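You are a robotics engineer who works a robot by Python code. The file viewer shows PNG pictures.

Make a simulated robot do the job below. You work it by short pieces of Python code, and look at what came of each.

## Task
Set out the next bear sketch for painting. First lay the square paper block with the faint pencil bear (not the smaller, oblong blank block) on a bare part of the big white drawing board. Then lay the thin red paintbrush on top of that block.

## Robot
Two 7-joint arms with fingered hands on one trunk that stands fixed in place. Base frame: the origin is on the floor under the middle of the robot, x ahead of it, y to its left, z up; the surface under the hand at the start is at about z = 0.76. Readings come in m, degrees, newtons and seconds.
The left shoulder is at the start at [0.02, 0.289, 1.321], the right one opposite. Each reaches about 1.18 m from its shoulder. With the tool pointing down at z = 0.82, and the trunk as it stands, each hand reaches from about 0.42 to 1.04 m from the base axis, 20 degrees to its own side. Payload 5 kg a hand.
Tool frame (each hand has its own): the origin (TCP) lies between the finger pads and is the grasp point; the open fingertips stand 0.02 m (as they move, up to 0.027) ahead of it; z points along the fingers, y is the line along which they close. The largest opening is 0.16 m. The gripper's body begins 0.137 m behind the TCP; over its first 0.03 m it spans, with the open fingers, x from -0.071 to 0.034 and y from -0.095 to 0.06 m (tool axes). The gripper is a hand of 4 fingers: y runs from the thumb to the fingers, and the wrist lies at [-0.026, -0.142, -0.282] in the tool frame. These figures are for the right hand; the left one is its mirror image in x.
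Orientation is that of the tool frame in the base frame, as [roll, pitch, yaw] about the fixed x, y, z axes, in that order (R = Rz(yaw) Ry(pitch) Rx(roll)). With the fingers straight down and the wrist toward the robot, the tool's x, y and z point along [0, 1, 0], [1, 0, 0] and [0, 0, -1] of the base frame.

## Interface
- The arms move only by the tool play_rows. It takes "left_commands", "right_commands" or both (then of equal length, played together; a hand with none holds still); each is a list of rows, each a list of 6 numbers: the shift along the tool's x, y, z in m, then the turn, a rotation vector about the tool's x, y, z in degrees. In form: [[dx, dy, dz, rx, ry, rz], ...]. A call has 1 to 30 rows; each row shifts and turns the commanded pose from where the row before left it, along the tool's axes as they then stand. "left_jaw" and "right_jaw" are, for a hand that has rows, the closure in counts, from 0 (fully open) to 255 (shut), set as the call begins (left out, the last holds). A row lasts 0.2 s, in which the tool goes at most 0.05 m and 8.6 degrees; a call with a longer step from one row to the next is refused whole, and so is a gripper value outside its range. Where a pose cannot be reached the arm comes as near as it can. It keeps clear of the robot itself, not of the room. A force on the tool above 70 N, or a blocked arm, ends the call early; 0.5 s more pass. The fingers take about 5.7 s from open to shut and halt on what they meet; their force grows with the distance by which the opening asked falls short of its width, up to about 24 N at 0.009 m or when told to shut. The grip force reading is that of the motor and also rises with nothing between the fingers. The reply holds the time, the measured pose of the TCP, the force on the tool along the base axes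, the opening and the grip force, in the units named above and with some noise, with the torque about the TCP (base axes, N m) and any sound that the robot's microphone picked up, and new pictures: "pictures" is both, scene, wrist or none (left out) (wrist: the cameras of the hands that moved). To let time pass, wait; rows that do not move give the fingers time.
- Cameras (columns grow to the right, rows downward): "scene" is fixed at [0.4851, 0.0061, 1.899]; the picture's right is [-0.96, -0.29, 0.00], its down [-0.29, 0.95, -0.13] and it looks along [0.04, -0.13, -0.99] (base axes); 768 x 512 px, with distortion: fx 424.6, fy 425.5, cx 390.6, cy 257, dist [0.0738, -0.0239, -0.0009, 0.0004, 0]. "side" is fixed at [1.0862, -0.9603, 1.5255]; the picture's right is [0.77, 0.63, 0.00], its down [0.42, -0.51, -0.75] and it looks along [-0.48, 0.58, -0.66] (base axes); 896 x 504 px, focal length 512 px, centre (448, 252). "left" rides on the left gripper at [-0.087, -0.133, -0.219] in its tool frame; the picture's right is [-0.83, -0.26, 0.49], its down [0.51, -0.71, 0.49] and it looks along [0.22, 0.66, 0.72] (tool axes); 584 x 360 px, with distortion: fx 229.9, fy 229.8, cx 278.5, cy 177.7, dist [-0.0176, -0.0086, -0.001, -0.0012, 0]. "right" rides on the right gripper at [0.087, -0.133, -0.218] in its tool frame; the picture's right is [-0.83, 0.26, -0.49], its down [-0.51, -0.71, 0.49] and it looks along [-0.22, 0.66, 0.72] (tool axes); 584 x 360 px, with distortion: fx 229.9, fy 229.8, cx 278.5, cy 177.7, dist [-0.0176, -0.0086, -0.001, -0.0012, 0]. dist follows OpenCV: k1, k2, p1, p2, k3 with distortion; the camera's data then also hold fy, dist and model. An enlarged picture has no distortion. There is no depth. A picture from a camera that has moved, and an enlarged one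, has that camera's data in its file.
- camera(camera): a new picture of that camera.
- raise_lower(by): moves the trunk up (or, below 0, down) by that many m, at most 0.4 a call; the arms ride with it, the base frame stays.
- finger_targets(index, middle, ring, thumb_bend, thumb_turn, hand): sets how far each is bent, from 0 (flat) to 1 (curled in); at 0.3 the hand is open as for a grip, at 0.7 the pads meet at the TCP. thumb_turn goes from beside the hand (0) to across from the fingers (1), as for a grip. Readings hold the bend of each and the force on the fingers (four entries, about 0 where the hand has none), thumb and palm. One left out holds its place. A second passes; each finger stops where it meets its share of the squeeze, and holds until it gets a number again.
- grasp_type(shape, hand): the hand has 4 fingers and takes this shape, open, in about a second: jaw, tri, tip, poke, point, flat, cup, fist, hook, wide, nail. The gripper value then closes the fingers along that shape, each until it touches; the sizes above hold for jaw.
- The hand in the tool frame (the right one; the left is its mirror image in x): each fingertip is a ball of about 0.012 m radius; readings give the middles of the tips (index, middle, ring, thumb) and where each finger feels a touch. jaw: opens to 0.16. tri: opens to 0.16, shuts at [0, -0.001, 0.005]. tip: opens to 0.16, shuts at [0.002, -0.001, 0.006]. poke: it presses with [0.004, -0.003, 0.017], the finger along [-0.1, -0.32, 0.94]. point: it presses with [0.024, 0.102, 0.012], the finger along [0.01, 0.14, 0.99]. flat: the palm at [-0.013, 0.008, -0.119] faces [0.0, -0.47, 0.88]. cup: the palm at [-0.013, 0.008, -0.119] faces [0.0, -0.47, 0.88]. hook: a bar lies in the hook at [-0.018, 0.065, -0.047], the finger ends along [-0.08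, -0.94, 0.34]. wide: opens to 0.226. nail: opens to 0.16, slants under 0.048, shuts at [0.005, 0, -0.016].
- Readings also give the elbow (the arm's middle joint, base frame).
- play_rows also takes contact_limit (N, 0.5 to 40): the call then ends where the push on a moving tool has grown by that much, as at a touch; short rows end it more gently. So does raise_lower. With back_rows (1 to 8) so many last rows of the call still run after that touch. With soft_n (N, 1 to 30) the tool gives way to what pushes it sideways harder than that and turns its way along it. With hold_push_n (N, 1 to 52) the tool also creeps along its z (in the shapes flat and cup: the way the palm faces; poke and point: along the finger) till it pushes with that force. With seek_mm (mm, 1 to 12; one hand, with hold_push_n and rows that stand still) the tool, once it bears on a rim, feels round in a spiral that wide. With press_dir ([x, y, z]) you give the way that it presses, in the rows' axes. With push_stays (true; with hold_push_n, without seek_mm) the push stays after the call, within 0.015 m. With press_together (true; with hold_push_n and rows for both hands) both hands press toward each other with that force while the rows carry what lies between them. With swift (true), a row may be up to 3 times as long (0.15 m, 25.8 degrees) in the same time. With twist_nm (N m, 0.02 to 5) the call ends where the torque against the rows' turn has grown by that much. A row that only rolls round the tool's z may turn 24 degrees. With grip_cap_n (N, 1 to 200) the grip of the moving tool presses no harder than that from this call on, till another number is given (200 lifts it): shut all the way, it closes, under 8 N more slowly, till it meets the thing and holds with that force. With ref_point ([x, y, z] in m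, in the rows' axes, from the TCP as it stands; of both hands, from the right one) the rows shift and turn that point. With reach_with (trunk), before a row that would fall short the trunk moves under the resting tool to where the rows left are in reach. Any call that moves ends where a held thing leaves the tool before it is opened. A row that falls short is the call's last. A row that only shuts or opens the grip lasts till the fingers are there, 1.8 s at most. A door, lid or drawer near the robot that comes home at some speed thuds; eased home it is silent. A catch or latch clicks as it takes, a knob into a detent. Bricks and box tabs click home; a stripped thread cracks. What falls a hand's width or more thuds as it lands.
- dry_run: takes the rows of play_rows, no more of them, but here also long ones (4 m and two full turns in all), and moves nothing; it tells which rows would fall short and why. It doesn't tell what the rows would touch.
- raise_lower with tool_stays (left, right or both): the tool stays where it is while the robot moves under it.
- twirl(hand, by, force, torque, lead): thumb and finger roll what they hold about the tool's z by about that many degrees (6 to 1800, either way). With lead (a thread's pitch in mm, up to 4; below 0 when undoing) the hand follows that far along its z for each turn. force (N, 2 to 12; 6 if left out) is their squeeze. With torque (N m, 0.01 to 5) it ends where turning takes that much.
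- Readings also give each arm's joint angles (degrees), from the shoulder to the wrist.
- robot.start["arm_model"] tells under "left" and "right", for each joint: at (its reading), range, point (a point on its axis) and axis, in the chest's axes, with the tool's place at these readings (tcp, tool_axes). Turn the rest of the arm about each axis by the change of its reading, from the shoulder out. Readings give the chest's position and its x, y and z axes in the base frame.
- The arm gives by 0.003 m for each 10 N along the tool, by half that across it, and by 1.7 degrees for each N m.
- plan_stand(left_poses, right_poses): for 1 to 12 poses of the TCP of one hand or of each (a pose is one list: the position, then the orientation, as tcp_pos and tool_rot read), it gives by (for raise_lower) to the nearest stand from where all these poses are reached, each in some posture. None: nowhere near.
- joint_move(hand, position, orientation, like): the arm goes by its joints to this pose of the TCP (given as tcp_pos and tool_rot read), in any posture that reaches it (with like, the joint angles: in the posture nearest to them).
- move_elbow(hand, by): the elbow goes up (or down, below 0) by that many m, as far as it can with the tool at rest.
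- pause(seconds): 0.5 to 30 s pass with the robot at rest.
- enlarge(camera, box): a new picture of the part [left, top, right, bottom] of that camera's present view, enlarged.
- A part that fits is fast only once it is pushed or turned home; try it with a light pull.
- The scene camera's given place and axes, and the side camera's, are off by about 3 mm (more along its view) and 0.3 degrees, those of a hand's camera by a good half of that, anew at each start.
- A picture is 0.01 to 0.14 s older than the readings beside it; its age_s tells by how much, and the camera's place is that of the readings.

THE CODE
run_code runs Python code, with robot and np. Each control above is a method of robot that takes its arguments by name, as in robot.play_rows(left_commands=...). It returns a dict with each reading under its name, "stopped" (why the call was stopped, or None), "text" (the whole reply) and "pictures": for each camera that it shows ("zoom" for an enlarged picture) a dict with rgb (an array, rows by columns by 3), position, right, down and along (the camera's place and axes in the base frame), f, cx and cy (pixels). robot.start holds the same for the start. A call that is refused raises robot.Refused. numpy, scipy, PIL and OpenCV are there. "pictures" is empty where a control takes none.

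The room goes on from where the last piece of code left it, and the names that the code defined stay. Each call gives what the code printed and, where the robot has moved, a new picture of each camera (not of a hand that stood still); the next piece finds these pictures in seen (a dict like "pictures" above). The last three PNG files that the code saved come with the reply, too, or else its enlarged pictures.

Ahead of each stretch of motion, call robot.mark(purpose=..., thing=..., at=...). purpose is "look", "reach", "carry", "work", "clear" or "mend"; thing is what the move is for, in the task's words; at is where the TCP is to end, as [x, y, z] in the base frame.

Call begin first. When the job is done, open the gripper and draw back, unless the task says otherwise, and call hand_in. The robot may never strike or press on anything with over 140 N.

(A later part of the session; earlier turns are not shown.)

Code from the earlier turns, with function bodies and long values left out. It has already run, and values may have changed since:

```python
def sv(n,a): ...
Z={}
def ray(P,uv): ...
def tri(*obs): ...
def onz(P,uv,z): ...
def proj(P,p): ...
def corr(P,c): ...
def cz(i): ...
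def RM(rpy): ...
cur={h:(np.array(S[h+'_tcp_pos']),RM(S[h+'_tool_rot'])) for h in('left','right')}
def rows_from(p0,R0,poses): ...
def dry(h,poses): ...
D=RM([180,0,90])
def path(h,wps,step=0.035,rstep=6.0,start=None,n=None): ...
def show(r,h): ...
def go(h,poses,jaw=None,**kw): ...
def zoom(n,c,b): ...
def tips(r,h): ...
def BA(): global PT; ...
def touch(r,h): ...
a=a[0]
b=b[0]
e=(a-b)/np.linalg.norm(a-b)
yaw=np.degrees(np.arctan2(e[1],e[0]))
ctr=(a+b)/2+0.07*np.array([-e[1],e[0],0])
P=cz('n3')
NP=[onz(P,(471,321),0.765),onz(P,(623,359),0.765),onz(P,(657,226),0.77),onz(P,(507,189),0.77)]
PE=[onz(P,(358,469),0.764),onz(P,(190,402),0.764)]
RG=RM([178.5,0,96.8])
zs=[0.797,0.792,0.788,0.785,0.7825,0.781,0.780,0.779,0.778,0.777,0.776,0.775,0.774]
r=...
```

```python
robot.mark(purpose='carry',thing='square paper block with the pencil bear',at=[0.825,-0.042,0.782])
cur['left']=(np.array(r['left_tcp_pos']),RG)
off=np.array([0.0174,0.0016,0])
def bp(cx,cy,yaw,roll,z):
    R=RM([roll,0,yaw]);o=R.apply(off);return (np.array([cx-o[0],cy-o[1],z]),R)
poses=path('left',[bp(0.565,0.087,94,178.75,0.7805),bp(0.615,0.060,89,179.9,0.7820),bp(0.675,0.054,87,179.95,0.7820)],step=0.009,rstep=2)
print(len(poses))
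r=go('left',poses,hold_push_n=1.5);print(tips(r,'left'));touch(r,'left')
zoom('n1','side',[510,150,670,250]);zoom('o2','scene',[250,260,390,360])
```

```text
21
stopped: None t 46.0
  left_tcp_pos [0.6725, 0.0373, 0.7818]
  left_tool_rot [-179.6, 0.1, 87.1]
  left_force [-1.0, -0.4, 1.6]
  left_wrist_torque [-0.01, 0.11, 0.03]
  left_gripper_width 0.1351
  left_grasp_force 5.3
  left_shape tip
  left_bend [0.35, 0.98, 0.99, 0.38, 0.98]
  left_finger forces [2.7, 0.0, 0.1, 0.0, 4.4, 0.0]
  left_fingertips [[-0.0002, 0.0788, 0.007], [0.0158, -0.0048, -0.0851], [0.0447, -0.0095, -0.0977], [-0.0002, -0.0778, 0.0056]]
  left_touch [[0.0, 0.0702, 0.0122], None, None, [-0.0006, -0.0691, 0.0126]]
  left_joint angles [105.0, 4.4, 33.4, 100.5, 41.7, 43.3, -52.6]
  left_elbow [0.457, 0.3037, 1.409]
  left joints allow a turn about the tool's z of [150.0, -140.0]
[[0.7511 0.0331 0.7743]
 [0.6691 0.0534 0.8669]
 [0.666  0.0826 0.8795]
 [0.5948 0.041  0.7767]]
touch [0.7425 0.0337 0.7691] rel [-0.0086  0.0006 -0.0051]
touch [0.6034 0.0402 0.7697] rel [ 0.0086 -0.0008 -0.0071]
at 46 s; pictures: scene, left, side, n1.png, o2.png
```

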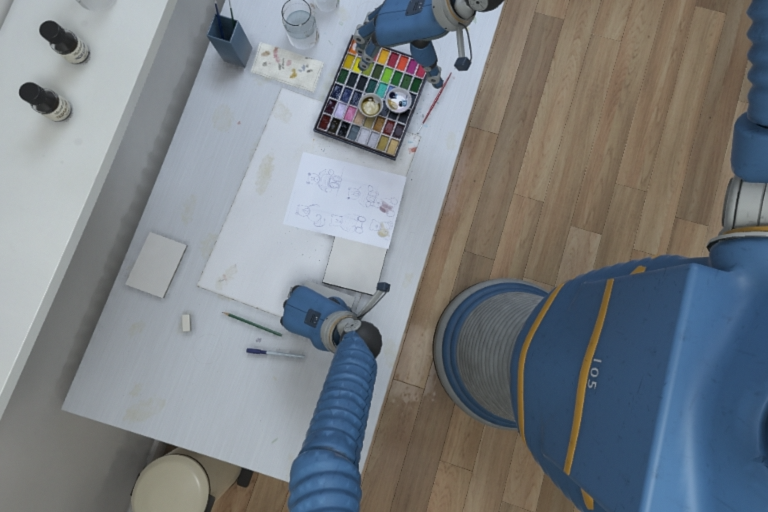

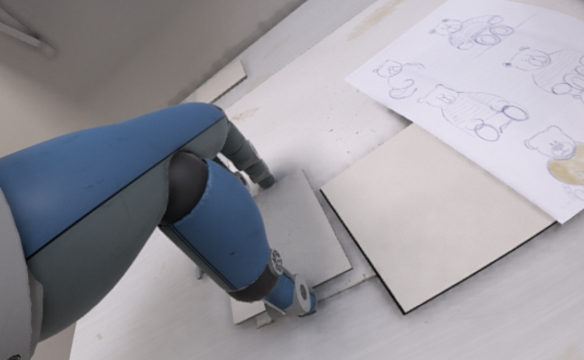

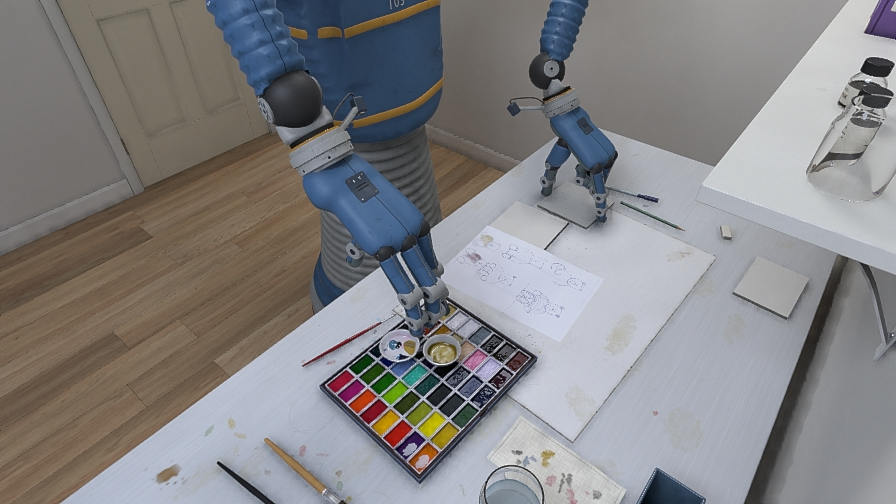

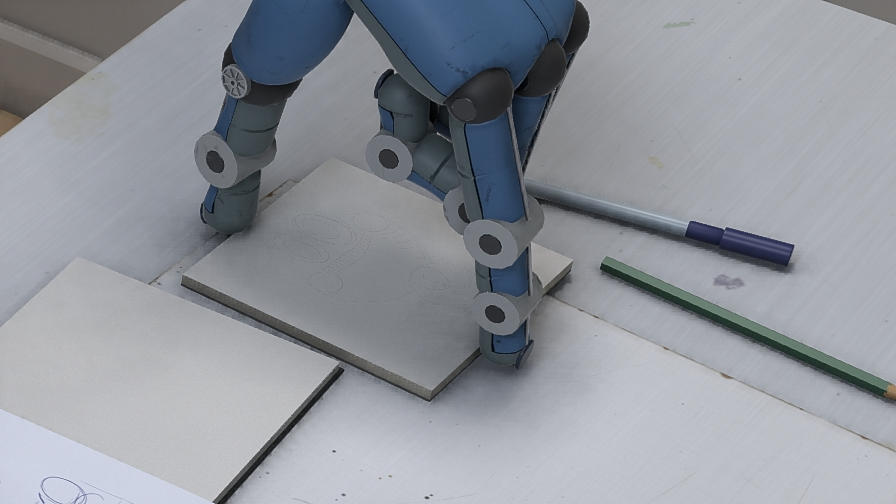

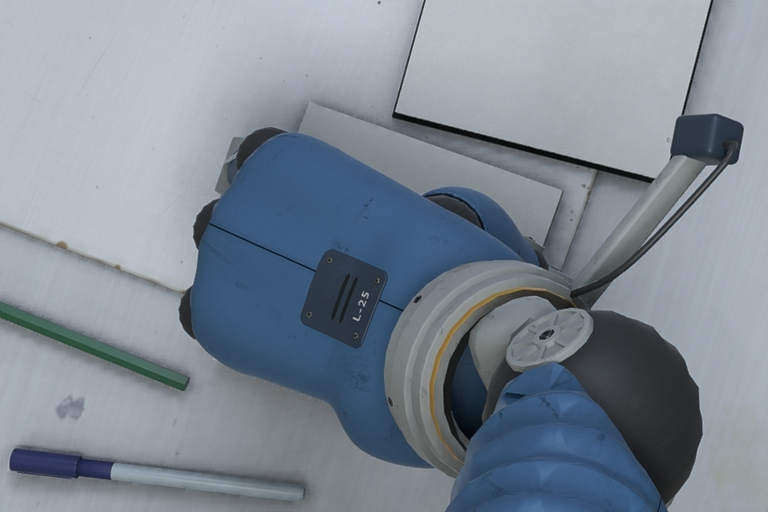

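```python
a=tri((cz('n1'),(431,391)),(cz('o2'),(310,101)))[0];b=tri((cz('n1'),(182,275)),(cz('o2'),(563,190)))[0]
e=(a-b)/np.linalg.norm(a-b);ctr=(a+b)/2+0.07*np.array([-e[1],e[0],0]);print(a,b,ctr,np.degrees(np.arctan2(e[1],e[0])))
assert abs(ctr[1]-0.054)<0.004
cur['left']=(np.array([0.6738,0.0373,0.7818]),RM([179.95,0,87]))
poses=path('left',[bp(0.74,0.052,87,179.85,0.7818),bp(0.778,0.049,87,179.85,0.7818),bp(0.803,0.025,87,179.85,0.7818),bp(0.815,-0.025,87,179.85,0.7818)],step=0.010,rstep=2)
print(len(poses))
r=go('left',poses,hold_push_n=1.5);print(tips(r,'left'));touch(r,'left')
zoom('n1','side',[540,180,720,310]);zoom('o2','scene',[190,210,370,350])
```

```text
[ 0.7392 -0.0176  0.7699] [ 0.5996 -0.0127  0.7696] [0.6718 0.0548 0.7698] -2.011529552881848
25
stopped: stopped in row 25 (left hand): the held thing left the tool; the commanded pose is now the measured one t 51.4
  left_tcp_pos [0.8114, -0.034, 0.7868]
  left_tool_rot [-179.8, 0.0, 86.8]
  left_force [0.0, 0.1, 0.0]
  left_wrist_torque [0.0, -0.03, 0.05]
  left_gripper_width 0.1286
  left_grasp_force 0.0
  left_shape tip
  left_bend [0.38, 0.93, 0.95, 0.37, 0.98]
  left_finger forces [0.0, 0.0, 0.0, 0.1, 0.0, 0.1]
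  left_fingertips [[0.0006, 0.0748, 0.006], [0.0159, -0.0049, -0.0732], [0.0452, -0.0113, -0.0873], [-0.0009, -0.0803, 0.005]]
  left_joint angles [100.7, -8.4, 28.5, 69.9, 71.4, 28.5, -77.7]
  left_elbow [0.4566, 0.2071, 1.372]
  left joints allow a turn about the tool's z of [80.0, -60.0]
  stopped in row 25 (left hand) the held thing left the tool; the commanded pose is now the measured one
[[ 0.8861 -0.0376  0.7805]
 [ 0.8077 -0.0179  0.86  ]
 [ 0.8029  0.0117  0.8741]
 [ 0.7312 -0.0304  0.7821]]
at 51 s; pictures: scene, left, side, n1.png, o2.png
```

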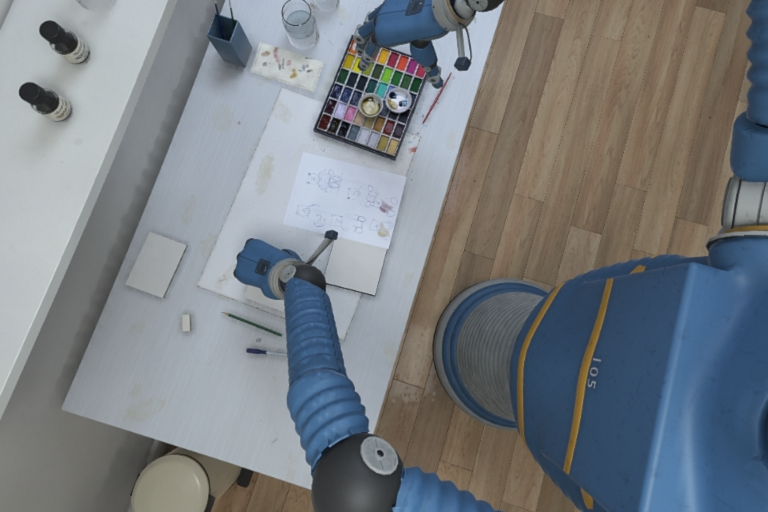

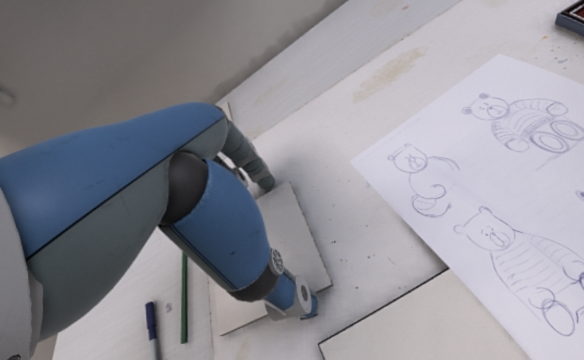

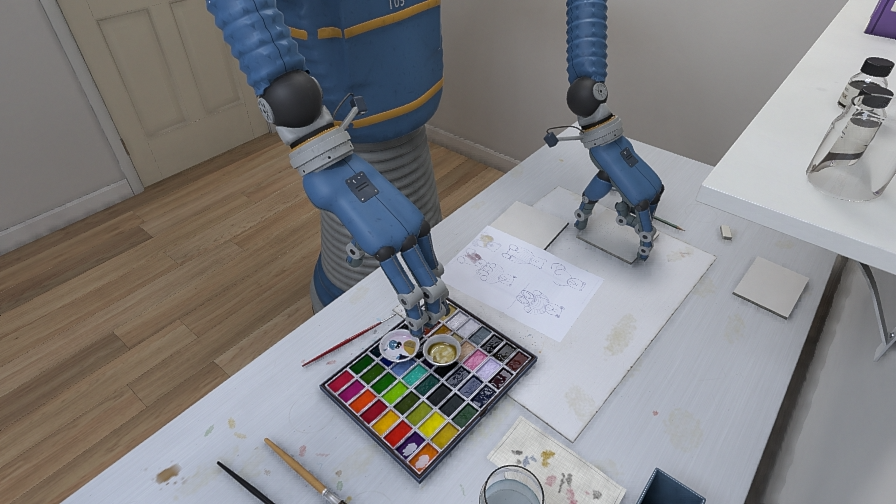

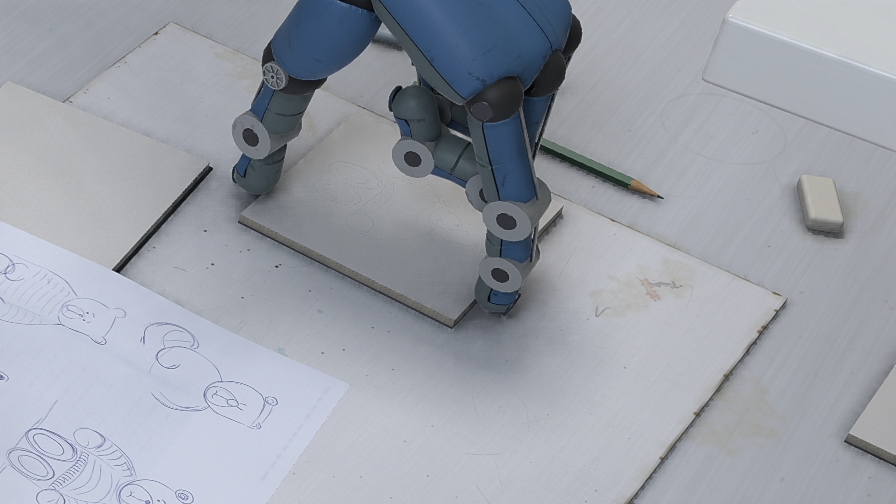

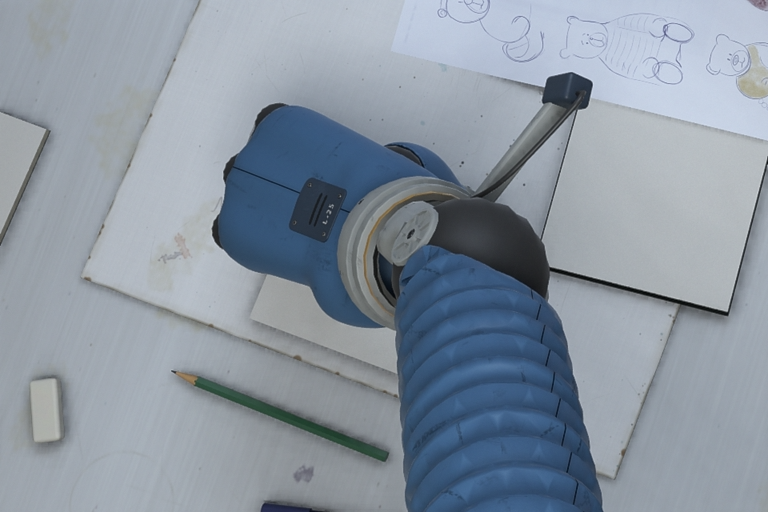

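```python
zt=0.7702
Bk=np.array([onz(cz('n1'),uv,zt) for uv in [(453,320),(239,214),(358,108),(563,205)]]);print(Bk,Bk.mean(0))
print('D from above',onz(cz('o2'),(249,318),zt),onz(cz('o2'),(395,373),zt))
print('board edge',onz(cz('o2'),(81,277),0.763),onz(cz('o2'),(240,338),0.763),onz(cz('o2'),(396,396),0.763),onz(cz('o2'),(615,479),0.763))
zoom('f2','scene',[385,55,485,135]);zoom('e2','side',[285,300,415,380]);zoom('r3','right',[150,265,310,360])
```

```text
[[ 0.8731 -0.0663  0.7702]
 [ 0.7339 -0.0592  0.7702]
 [ 0.7404  0.0845  0.7702]
 [ 0.8805  0.0727  0.7702]] [0.807  0.0079 0.7702]
D from above [0.8808 0.0741 0.7702] [0.7666 0.0801 0.7702]
board edge [1.0111 0.0829 0.763 ] [0.8846 0.0901 0.763 ] [0.7623 0.0959 0.763 ] [0.5927 0.1049 0.763 ]
at 51 s; pictures: f2.png, e2.png, r3.png
```

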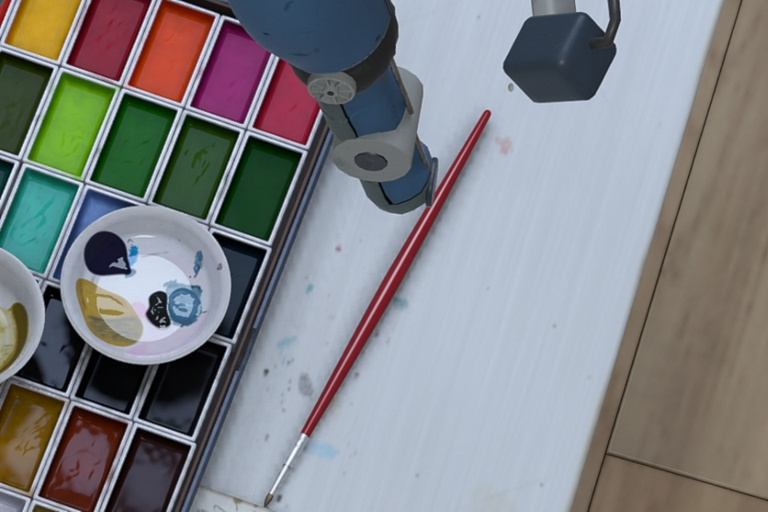

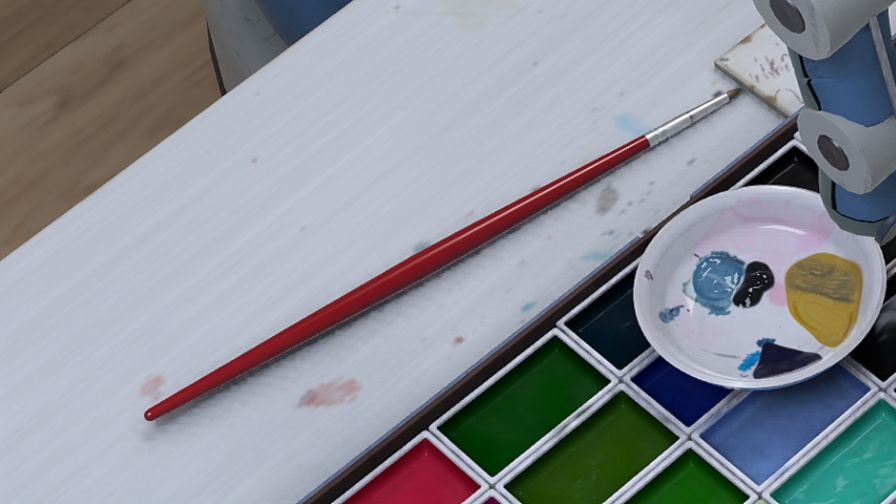

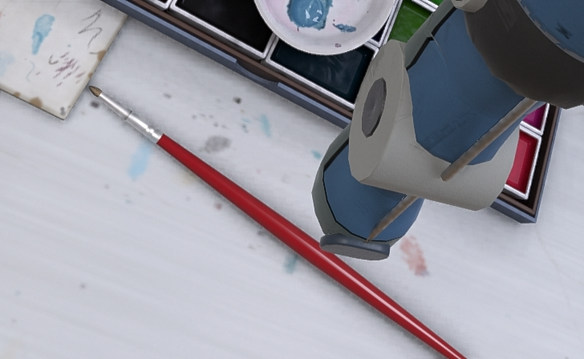

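```python
robot.mark(purpose='clear',thing='square paper block with the pencil bear',at=[0.66,0.36,0.93])
r=go('left',path('left',[([0.810,-0.032,0.83],RM([180,0,87])),([0.77,0.08,0.905],RM([180,0,88])),([0.66,0.36,0.93],D)],step=0.04),jaw=0)
robot.mark(purpose='reach',thing='thin red paintbrush',at=[0.551,-0.612,0.764])
r=robot.grasp_type(shape='nail',hand='right');show(r,'right')
cur['right']=(np.array(r['right_tcp_pos']),RM(r['right_tool_rot']))
RB=RM([180,0,78.2])
r=go('right',path('right',[([0.565,-0.604,0.865],RB),([0.551,-0.612,0.805],RB)],n=25),jaw=224)
print(tips(r,'right'))
zoom('e2','side',[270,240,450,390]);zoom('f2','scene',[370,40,500,140]);zoom('r3','right',[200,150,400,310])
```

```text
stopped: None t 55.2
  left_tcp_pos [0.6577, 0.3603, 0.9283]
  left_tool_rot [179.6, 0.3, 89.9]
  left_force [0.1, 0.2, -0.4]
  left_wrist_torque [0.0, 0.05, -0.01]
  left_gripper_width 0.1572
  left_grasp_force 0.0
  left_shape tip
  left_bend [0.31, 0.93, 0.95, 0.3, 0.97]
  left_finger forces [0.0, 0.1, 0.1, 0.0, 0.1, 0.1]
  left_fingertips [[-0.0006, 0.0883, 0.0051], [0.0159, -0.0049, -0.0732], [0.0452, -0.0113, -0.0873], [0.0002, -0.0929, 0.003]]
  left_joint angles [132.2, 38.4, 13.9, 117.3, 36.3, 28.2, -70.2]
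  left_elbow [0.3052, 0.5645, 1.534]
  left joints allow a turn about the tool's z of [200.0, -350.0]
stopped: None t 56.1
  right_tcp_pos [0.645, -0.5563, 0.9408]
  right_tool_rot [-179.8, -0.1, 89.9]
  right_force [0.3, 0.7, 1.0]
  right_wrist_torque [-0.03, 0.0, 0.01]
  right_gripper_width 0.1539
  right_grasp_force 0.0
  right_shape nail
  right_bend [0.32, 0.92, 0.92, 0.3, 0.97]
  right_finger forces [0.1, 0.0, 0.1, 0.0, 0.0, 0.0]
  right_fingertips [[0.0015, 0.0877, 0.0057], [-0.0177, -0.0052, -0.0703], [-0.045, -0.0109, -0.08], [0.0005, -0.0931, 0.0033]]
  right_joint angles [141.0, 37.6, -12.4, 107.3, -30.6, 7.6, -8.6]
  right_elbow [0.2648, -0.5694, 1.5726]
stopped: None t 62.3
  right_tcp_pos [0.5497, -0.6115, 0.8049]
  right_tool_rot [180.0, -0.2, 78.1]
  right_force [-0.1, -0.4, -0.4]
  right_wrist_torque [-0.03, -0.05, 0.01]
  right_gripper_width 0.0195
  right_grasp_force 0.0
  right_shape nail
  right_bend [0.72, 0.93, 0.95, 0.52, 1.0]
  right_finger forces [0.1, 0.0, 0.0, 0.0, 0.1, 0.1]
  right_fingertips [[0.0063, 0.0216, -0.0154], [-0.0165, -0.006, -0.0747], [-0.0442, -0.0109, -0.0875], [0.0039, -0.0237, -0.0162]]
  right_joint angles [127.6, 42.2, -17.4, 111.0, -25.7, 27.8, -8.5]
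  right_elbow [0.298, -0.5946, 1.4945]
  right joints allow a turn about the tool's z of [70.0, -30.0]
[[ 0.5721 -0.6098  0.8203]
 [ 0.5404 -0.6267  0.8795]
 [ 0.5299 -0.6528  0.8922]
 [ 0.5273 -0.6029  0.8211]]
at 62 s; pictures: scene, right, left, side, e2.png, f2.png, r3.png
```

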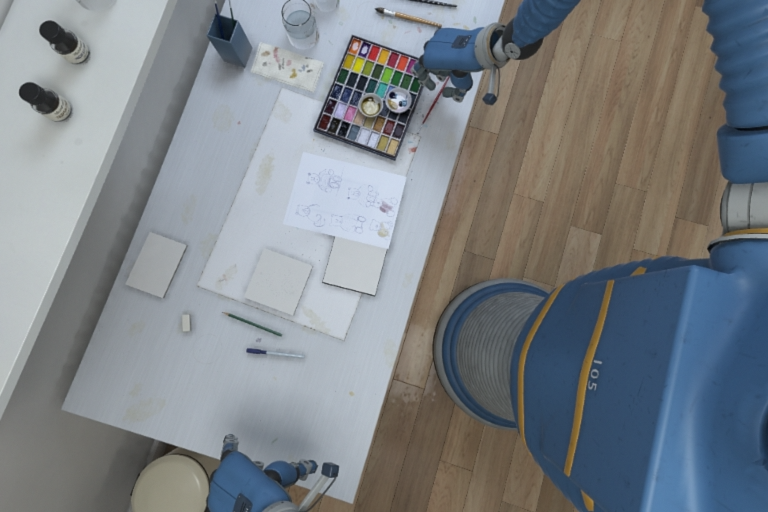

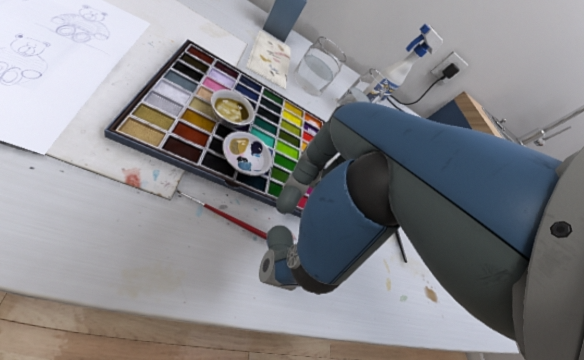

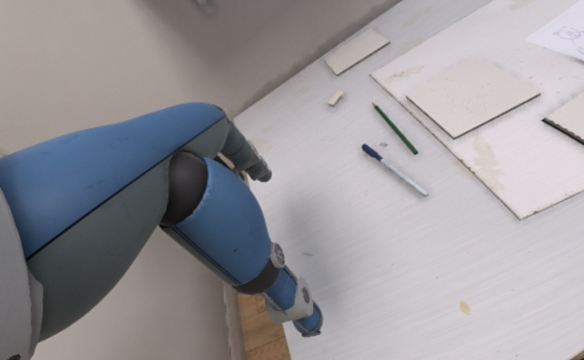

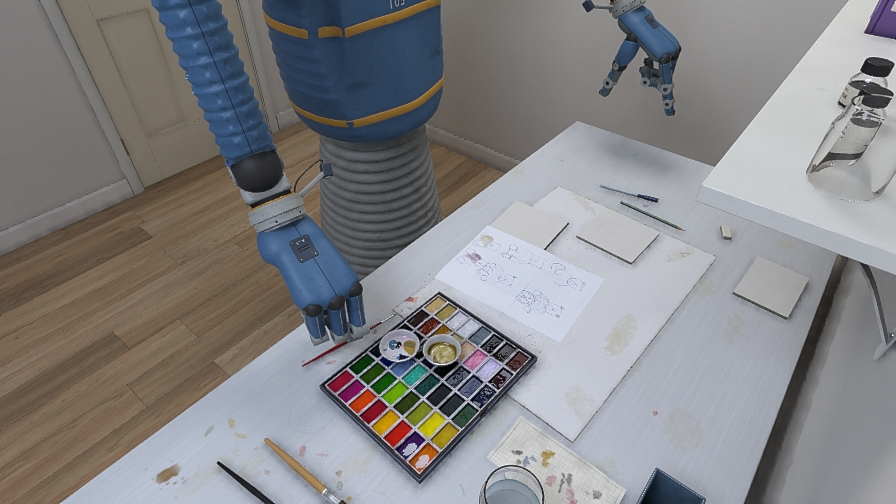

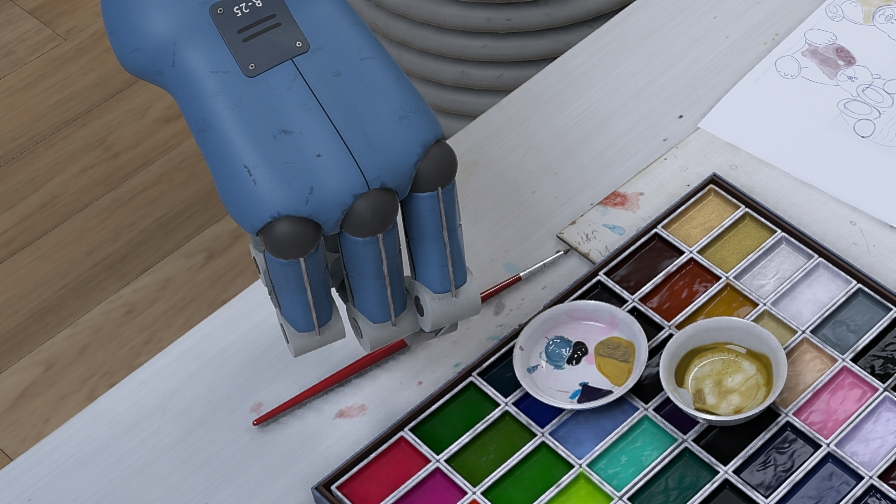

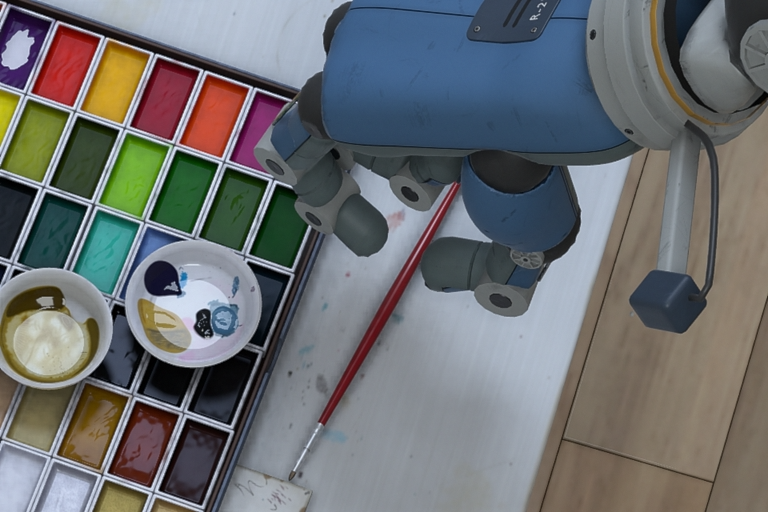

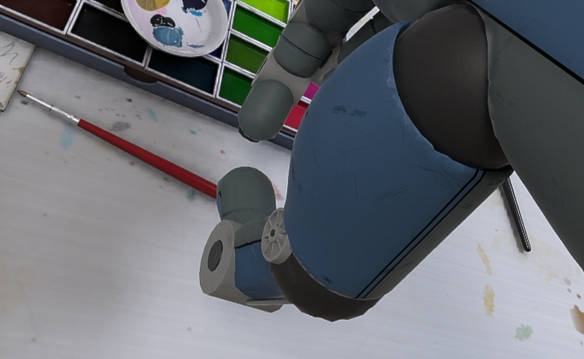

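```python
p=np.array(r['right_tcp_pos']);R=RM(r['right_tool_rot'])
for n,uv in [('DIP',(314,218)),('PIP',(274,166)),('thumbIP',(501,300))]:
    o,d=ray(cz('f2'),uv);o=R.inv().apply(o-p);d=R.inv().apply(d)
    print(n,[o+d*(x-o[0])/d[0] for x in (0.018,0.021,0.024)])
for t in tips(r,'right')[[0,3]]: print(proj(cz('f2'),t),proj(cz('r3'),t))
for uv,z in [((19,91),0.7612),((79,121),0.7622),((215,190),0.7635)]: print('hand cam',onz(cz('r3'),uv,z))
for uv,z in [((290,479),0.7612),((322,424),0.7622),((395,295),0.7637),((455,190),0.765)]: print('scene',onz(cz('f2'),uv,z))
print('palette corner',tri((cz('e2'),(311,489)),(cz('r1'),(551,262))))
print('dish',tri((cz('e2'),(581,354)),(cz('f2'),(193,303))))
print('palette edge',onz(cz('f2'),(320,235),0.771),onz(cz('f2'),(210,511),0.771))
# width profile of the brush for its centre of mass
im=np.asarray(Z['f']['rgb']).astype(float);from scipy.ndimage import map_coordinates
a=np.array([488,112.]);b=np.array([305,435.]);t=(b-a)/np.linalg.norm(b-a);nn=np.array([-t[1],t[0]])
red=im[...,0]-im[...,1];dark=im[...,1]
ws=[]
for s in np.linspace(0.01,0.99,15):
    c=a+(b-a)*s;k=np.arange(-14,14,0.25);v=map_coordinates(red,[c[1]+k*nn[1],c[0]+k*nn[0]],order=1);ws.append((v>v.max()/2.5).sum()*0.25/2793*1.21)
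print(np.array(ws)*1000)
zoom('n3','scene',[225,235,335,330])
```

```text
DIP [array([ 0.018 ,  0.0455, -0.0267]), array([ 0.021 ,  0.0443, -0.0323]), array([ 0.024 ,  0.0431, -0.0378])]
PIP [array([ 0.018 ,  0.0703, -0.054 ]), array([ 0.021 ,  0.069 , -0.0594]), array([ 0.024 ,  0.0676, -0.0648])]
thumbIP [array([ 0.018 , -0.0604, -0.0391]), array([ 0.021 , -0.061 , -0.0446]), array([ 0.024 , -0.0617, -0.05  ])]
[364.1146 232.084 ] [260.2974 116.683 ]
[444.053 267.295] [242.4286 195.1108]
hand cam [ 0.5752 -0.4958  0.7612]
hand cam [ 0.5684 -0.5298  0.7622]
hand cam [ 0.5516 -0.6144  0.7635]
scene [ 0.5746 -0.4965  0.7612]
scene [ 0.5671 -0.5309  0.7622]
scene [ 0.5503 -0.6123  0.7637]
scene [ 0.5362 -0.6794  0.765 ]
palette corner (array([ 0.5963, -0.7055,  0.7749]), [np.float64(0.0013720185682077925), np.float64(0.0013720185682076734)])
dish (array([ 0.6498, -0.5633,  0.7884]), [np.float64(7.707252638112418e-06), np.float64(7.707252638166696e-06)])
palette edge [ 0.5983 -0.6295  0.771 ] [ 0.6092 -0.4627  0.771 ]
[3.2492 4.0073 4.5489 5.1987 4.6572 6.0652 6.4984 6.9316 6.8233 6.6067
 6.1735 5.7402 5.0904 4.6572 4.1156]
at 62 s; pictures: n3.png
```

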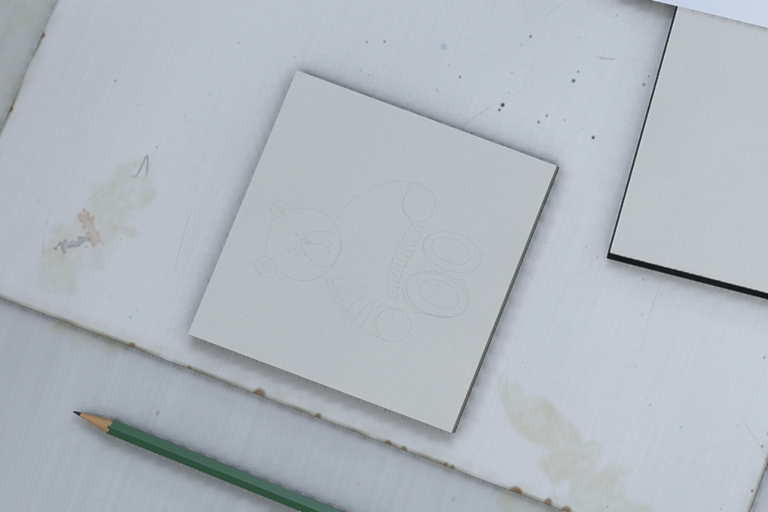

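```python
Bk=np.array([onz(cz('n3'),uv,0.7702) for uv in [(297,70),(556,166),(452,432),(189,333)]]);print(Bk,Bk.mean(0))
zs=[0.800,0.795,0.790,0.785,0.780,0.775,0.771,0.768,0.766,0.7645,0.763,0.762,0.761,0.760,0.759,0.758,0.757,0.756]
r=go('right',[([0.5535 if i else 0.5522,-0.6093 if i else -0.6106,z],RB) for i,z in enumerate(zs)],contact_limit=3)
print(tips(r,'right'));touch(r,'right')
zoom('e2','side',[285,290,425,380]);zoom('f2','scene',[385,55,485,135]);zoom('r3','right',[200,150,400,310])
```

```text
[[ 0.8734 -0.0655  0.7702]
 [ 0.7343 -0.0581  0.7702]
 [ 0.741   0.0808  0.7702]
 [ 0.8803  0.0736  0.7702]] [0.8073 0.0077 0.7702]
stopped: stopped in row 13 (right hand): the force on the tool changed by as much as was asked; the commanded pose now lies on the row's line, as far along as the tool got t 65.5
  right_tcp_pos [0.5527, -0.6099, 0.7645]
  right_tool_rot [179.9, -0.2, 78.1]
  right_force [-0.6, 0.3, 1.6]
  right_wrist_torque [0.02, -0.1, 0.01]
  right_gripper_width 0.0196
  right_grasp_force 0.2
  right_shape nail
  right_bend [0.72, 0.93, 0.95, 0.52, 1.0]
  right_finger forces [3.3, 0.0, 0.0, 0.0, 0.0, 0.1]
  right_fingertips [[0.0063, 0.0216, -0.0154], [-0.0165, -0.006, -0.0747], [-0.0442, -0.0109, -0.0875], [0.0039, -0.0237, -0.0162]]
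  right_touch [[-0.0008, 0.0512, -0.0228], None, None, None]
  right_joint angles [120.6, 43.1, -13.4, 107.7, -25.5, 30.0, -8.4]
  right_elbow [0.3133, -0.6006, 1.456]
  right joints allow a turn about the tool's z of [70.0, -20.0]
  stopped in row 13 (right hand) the force on the tool changed by as much as was asked; the commanded pose now lies on the row's line, as far along as the tool got
[[ 0.5751 -0.6082  0.78  ]
 [ 0.5432 -0.625   0.8391]
 [ 0.5327 -0.6512  0.8518]
 [ 0.5303 -0.6012  0.7807]]
touch [ 0.6026 -0.6213  0.7874] rel [ 0.0275 -0.0131  0.0074]
at 66 s; pictures: scene, right, side, e2.png, f2.png, r3.png
```

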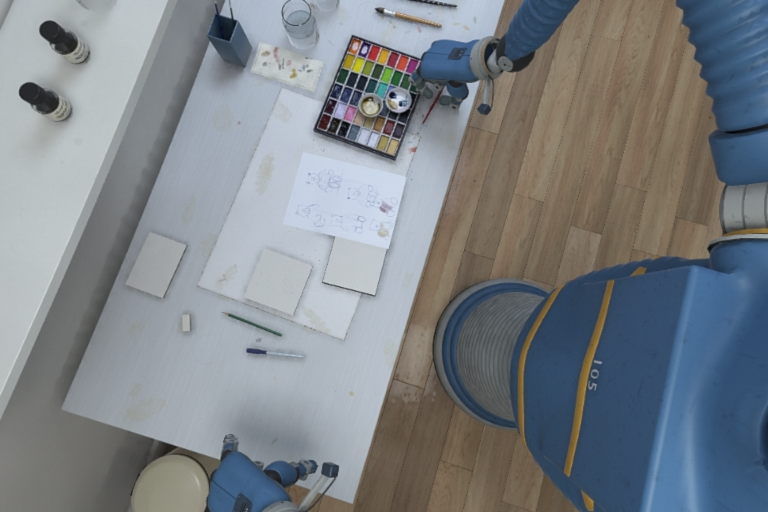

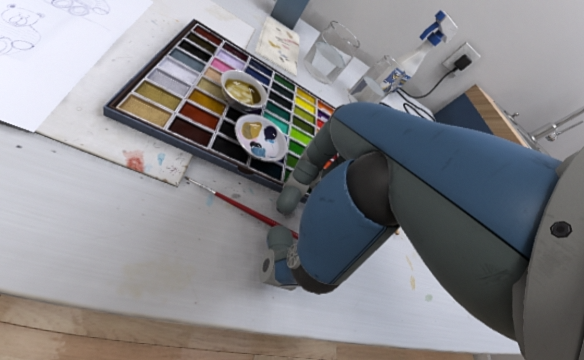

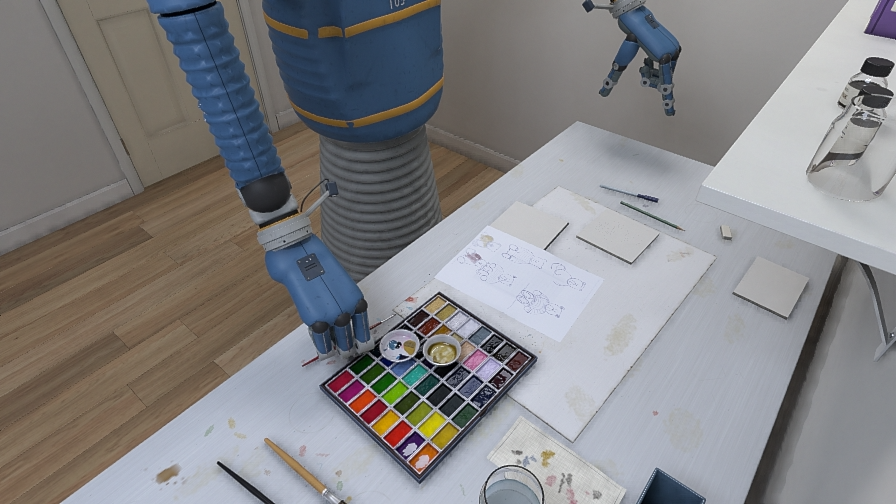

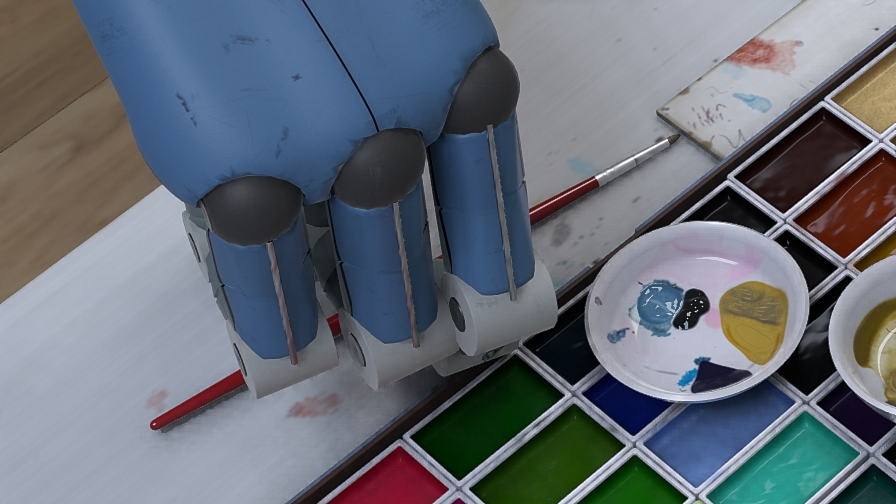

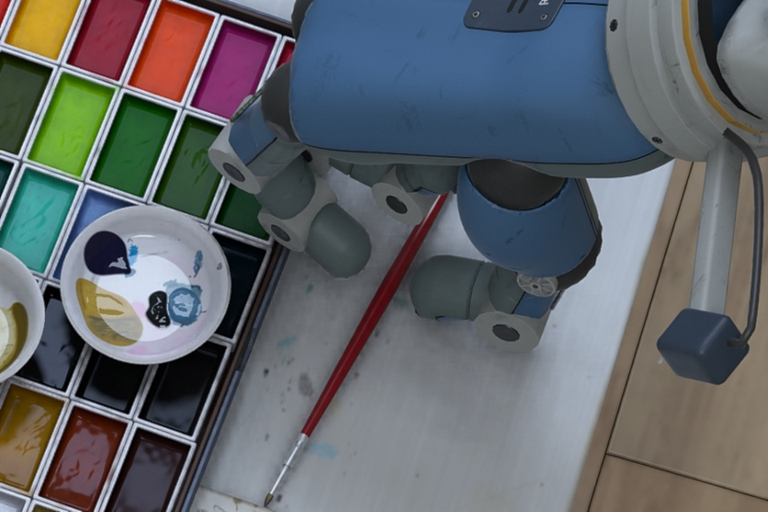

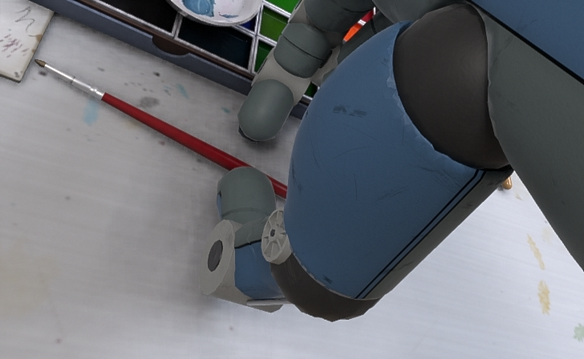

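```python
print('pan corner',tri((cz('e2'),(404,438)),(cz('f2'),(307,149))),tri((cz('e2'),(518,346)),(cz('f2'),(272,246))))
RB2=RM([175,0,78.2])
poses=[([0.5513,-0.6092,0.7650],RM([177.5,0,78.2])),([0.5505,-0.6088,0.7645],RB2)]+[([0.5505,-0.6088,z],RB2) for z in (0.763,0.762,0.761,0.760,0.759,0.758,0.757,0.756,0.755)]
dry('right',poses)
r=go('right',poses,contact_limit=3)
print(tips(r,'right'));touch(r,'right')
zoom('f2','scene',[385,55,485,135]);zoom('r3','right',[230,170,350,280])
```

```text
pan corner (array([ 0.6037, -0.651 ,  0.7729]), [np.float64(0.0003287540145869315), np.float64(0.00032875401458716807)]) (array([ 0.6054, -0.6033,  0.7734]), [np.float64(0.0005674892456226395), np.float64(0.0005674892456228451)])
every row is in reach
right fingertips at the last pose, as now bent (base frame): [[0.572, -0.606, 0.771], [0.535, -0.621, 0.828], [0.524, -0.648, 0.84], [0.527, -0.6, 0.769]]
stopped: stopped in row 9 (right hand): the force on the tool changed by as much as was asked; the commanded pose now lies on the row's line, as far along as the tool got t 67.9
  right_tcp_pos [0.552, -0.607, 0.7594]
  right_tool_rot [175.0, 0.1, 78.2]
  right_force [-1.4, -0.7, 1.4]
  right_wrist_torque [-0.02, -0.13, -0.01]
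  right_gripper_width 0.0193
  right_grasp_force 0.0
  right_shape nail
  right_bend [0.72, 0.93, 0.95, 0.51, 1.0]
  right_finger forces [3.1, 0.1, 0.0, 0.0, 0.0, 0.0]
  right_fingertips [[0.0065, 0.0235, -0.0156], [-0.0165, -0.006, -0.0747], [-0.0442, -0.0109, -0.0875], [0.0039, -0.0237, -0.0162]]
  right_touch [[0.001, 0.052, -0.0216], None, None, None]
  right_joint angles [118.6, 44.6, -12.9, 109.7, -26.1, 38.3, -9.9]
  right_elbow [0.312, -0.61, 1.443]
  right joints allow a turn about the tool's z of [360.0, -30.0]
  stopped in row 9 (right hand) the force on the tool changed by as much as was asked; the commanded pose now lies on the row's line, as far along as the tool got
[[ 0.5749 -0.6051  0.777 ]
 [ 0.5364 -0.6205  0.8333]
 [ 0.5249 -0.6463  0.8457]
 [ 0.5283 -0.598   0.7735]]
touch [ 0.6011 -0.6162  0.7854] rel [ 0.0262 -0.0111  0.0085]
at 68 s; pictures: scene, right, side, f2.png, r3.png
```

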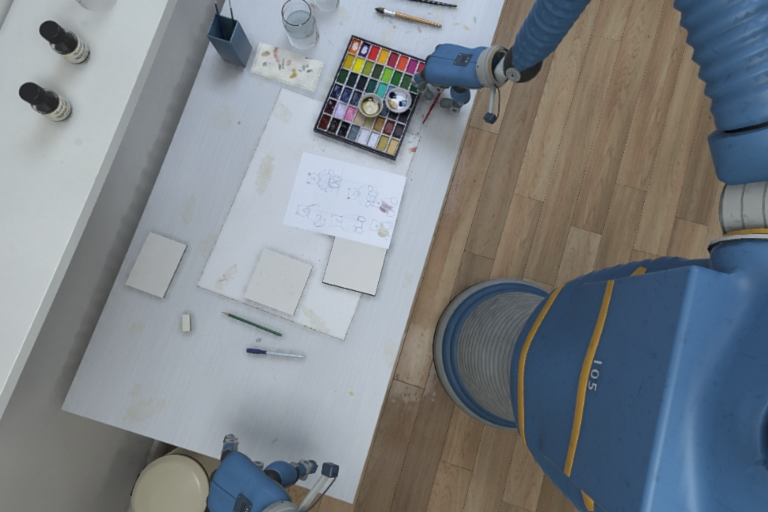

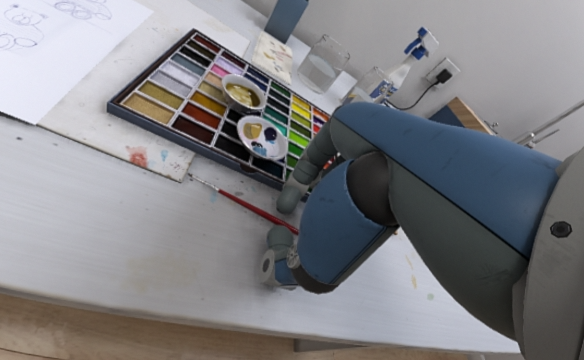

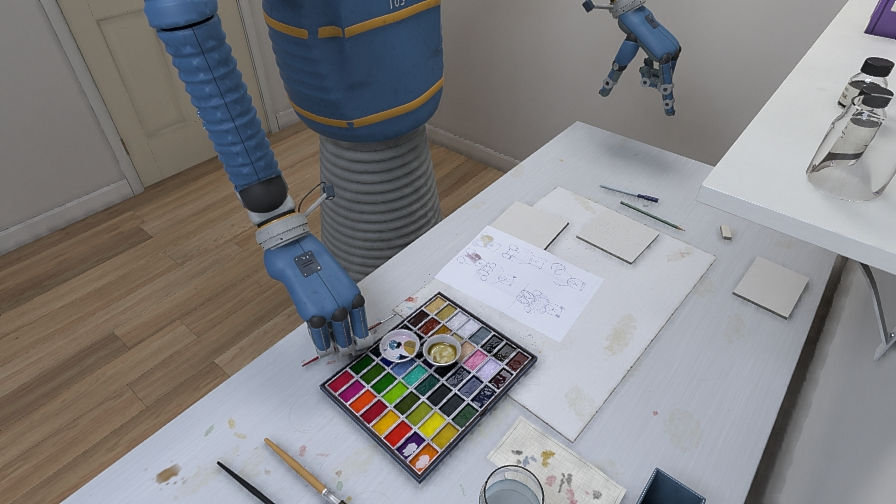

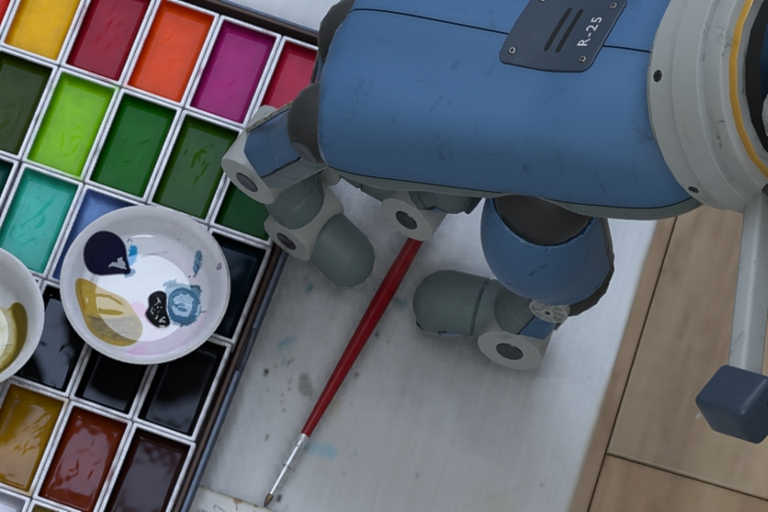

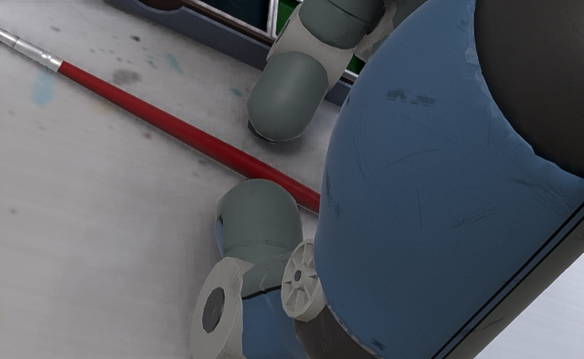

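```python
r=robot.play_rows(right_commands=[[0,-0.0005,0,0.5,0,0]]*2+[[0]*6]*5,right_jaw=236,hold_push_n=3,grip_cap_n=5)
show(r,'right');print(tips(r,'right'));touch(r,'right')
zoom('f2','scene',[405,75,465,115]);zoom('r3','right',[230,170,350,280])
```

```text
stopped: None t 69.7
  left_mean force [-0.04, 0.15, 0.0]
  right_tcp_pos [0.5499, -0.607, 0.7581]
  right_tool_rot [175.4, 0.2, 78.1]
  right_force [-1.9, -0.7, 3.6]
  right_mean force [-0.33, 0.04, 1.93]
  right_wrist_torque [0.0, -0.07, 0.01]
  right_gripper_width 0.0127
  right_grasp_force 0.2
  right_shape nail
  right_bend [0.73, 0.93, 0.95, 0.54, 1.0]
  right_finger forces [3.2, 0.1, 0.0, 0.1, 1.4, 0.0]
  right_fingertips [[0.0053, 0.0186, -0.0149], [-0.0146, -0.006, -0.0749], [-0.0442, -0.0109, -0.0875], [0.0031, -0.02, -0.017]]
  right_touch [[0.0011, 0.0513, -0.0251], None, None, [0.0033, -0.0205, -0.0041]]
  right_joint angles [118.3, 44.2, -12.9, 109.5, -25.7, 37.8, -9.9]
  right_elbow [0.3113, -0.6064, 1.4424]
  right joints allow a turn about the tool's z of [360.0, -20.0]
[[ 0.568  -0.6053  0.7744]
 [ 0.5352 -0.6186  0.8323]
 [ 0.5233 -0.6463  0.8446]
 [ 0.5297 -0.5995  0.7734]]
touch [ 0.5982 -0.616   0.7872] rel [ 0.0302 -0.0106  0.0128]
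touch [ 0.5303 -0.5995  0.7605] rel [ 0.0006  0.     -0.0129]
at 70 s; pictures: scene, right, side, f2.png, r3.png
```

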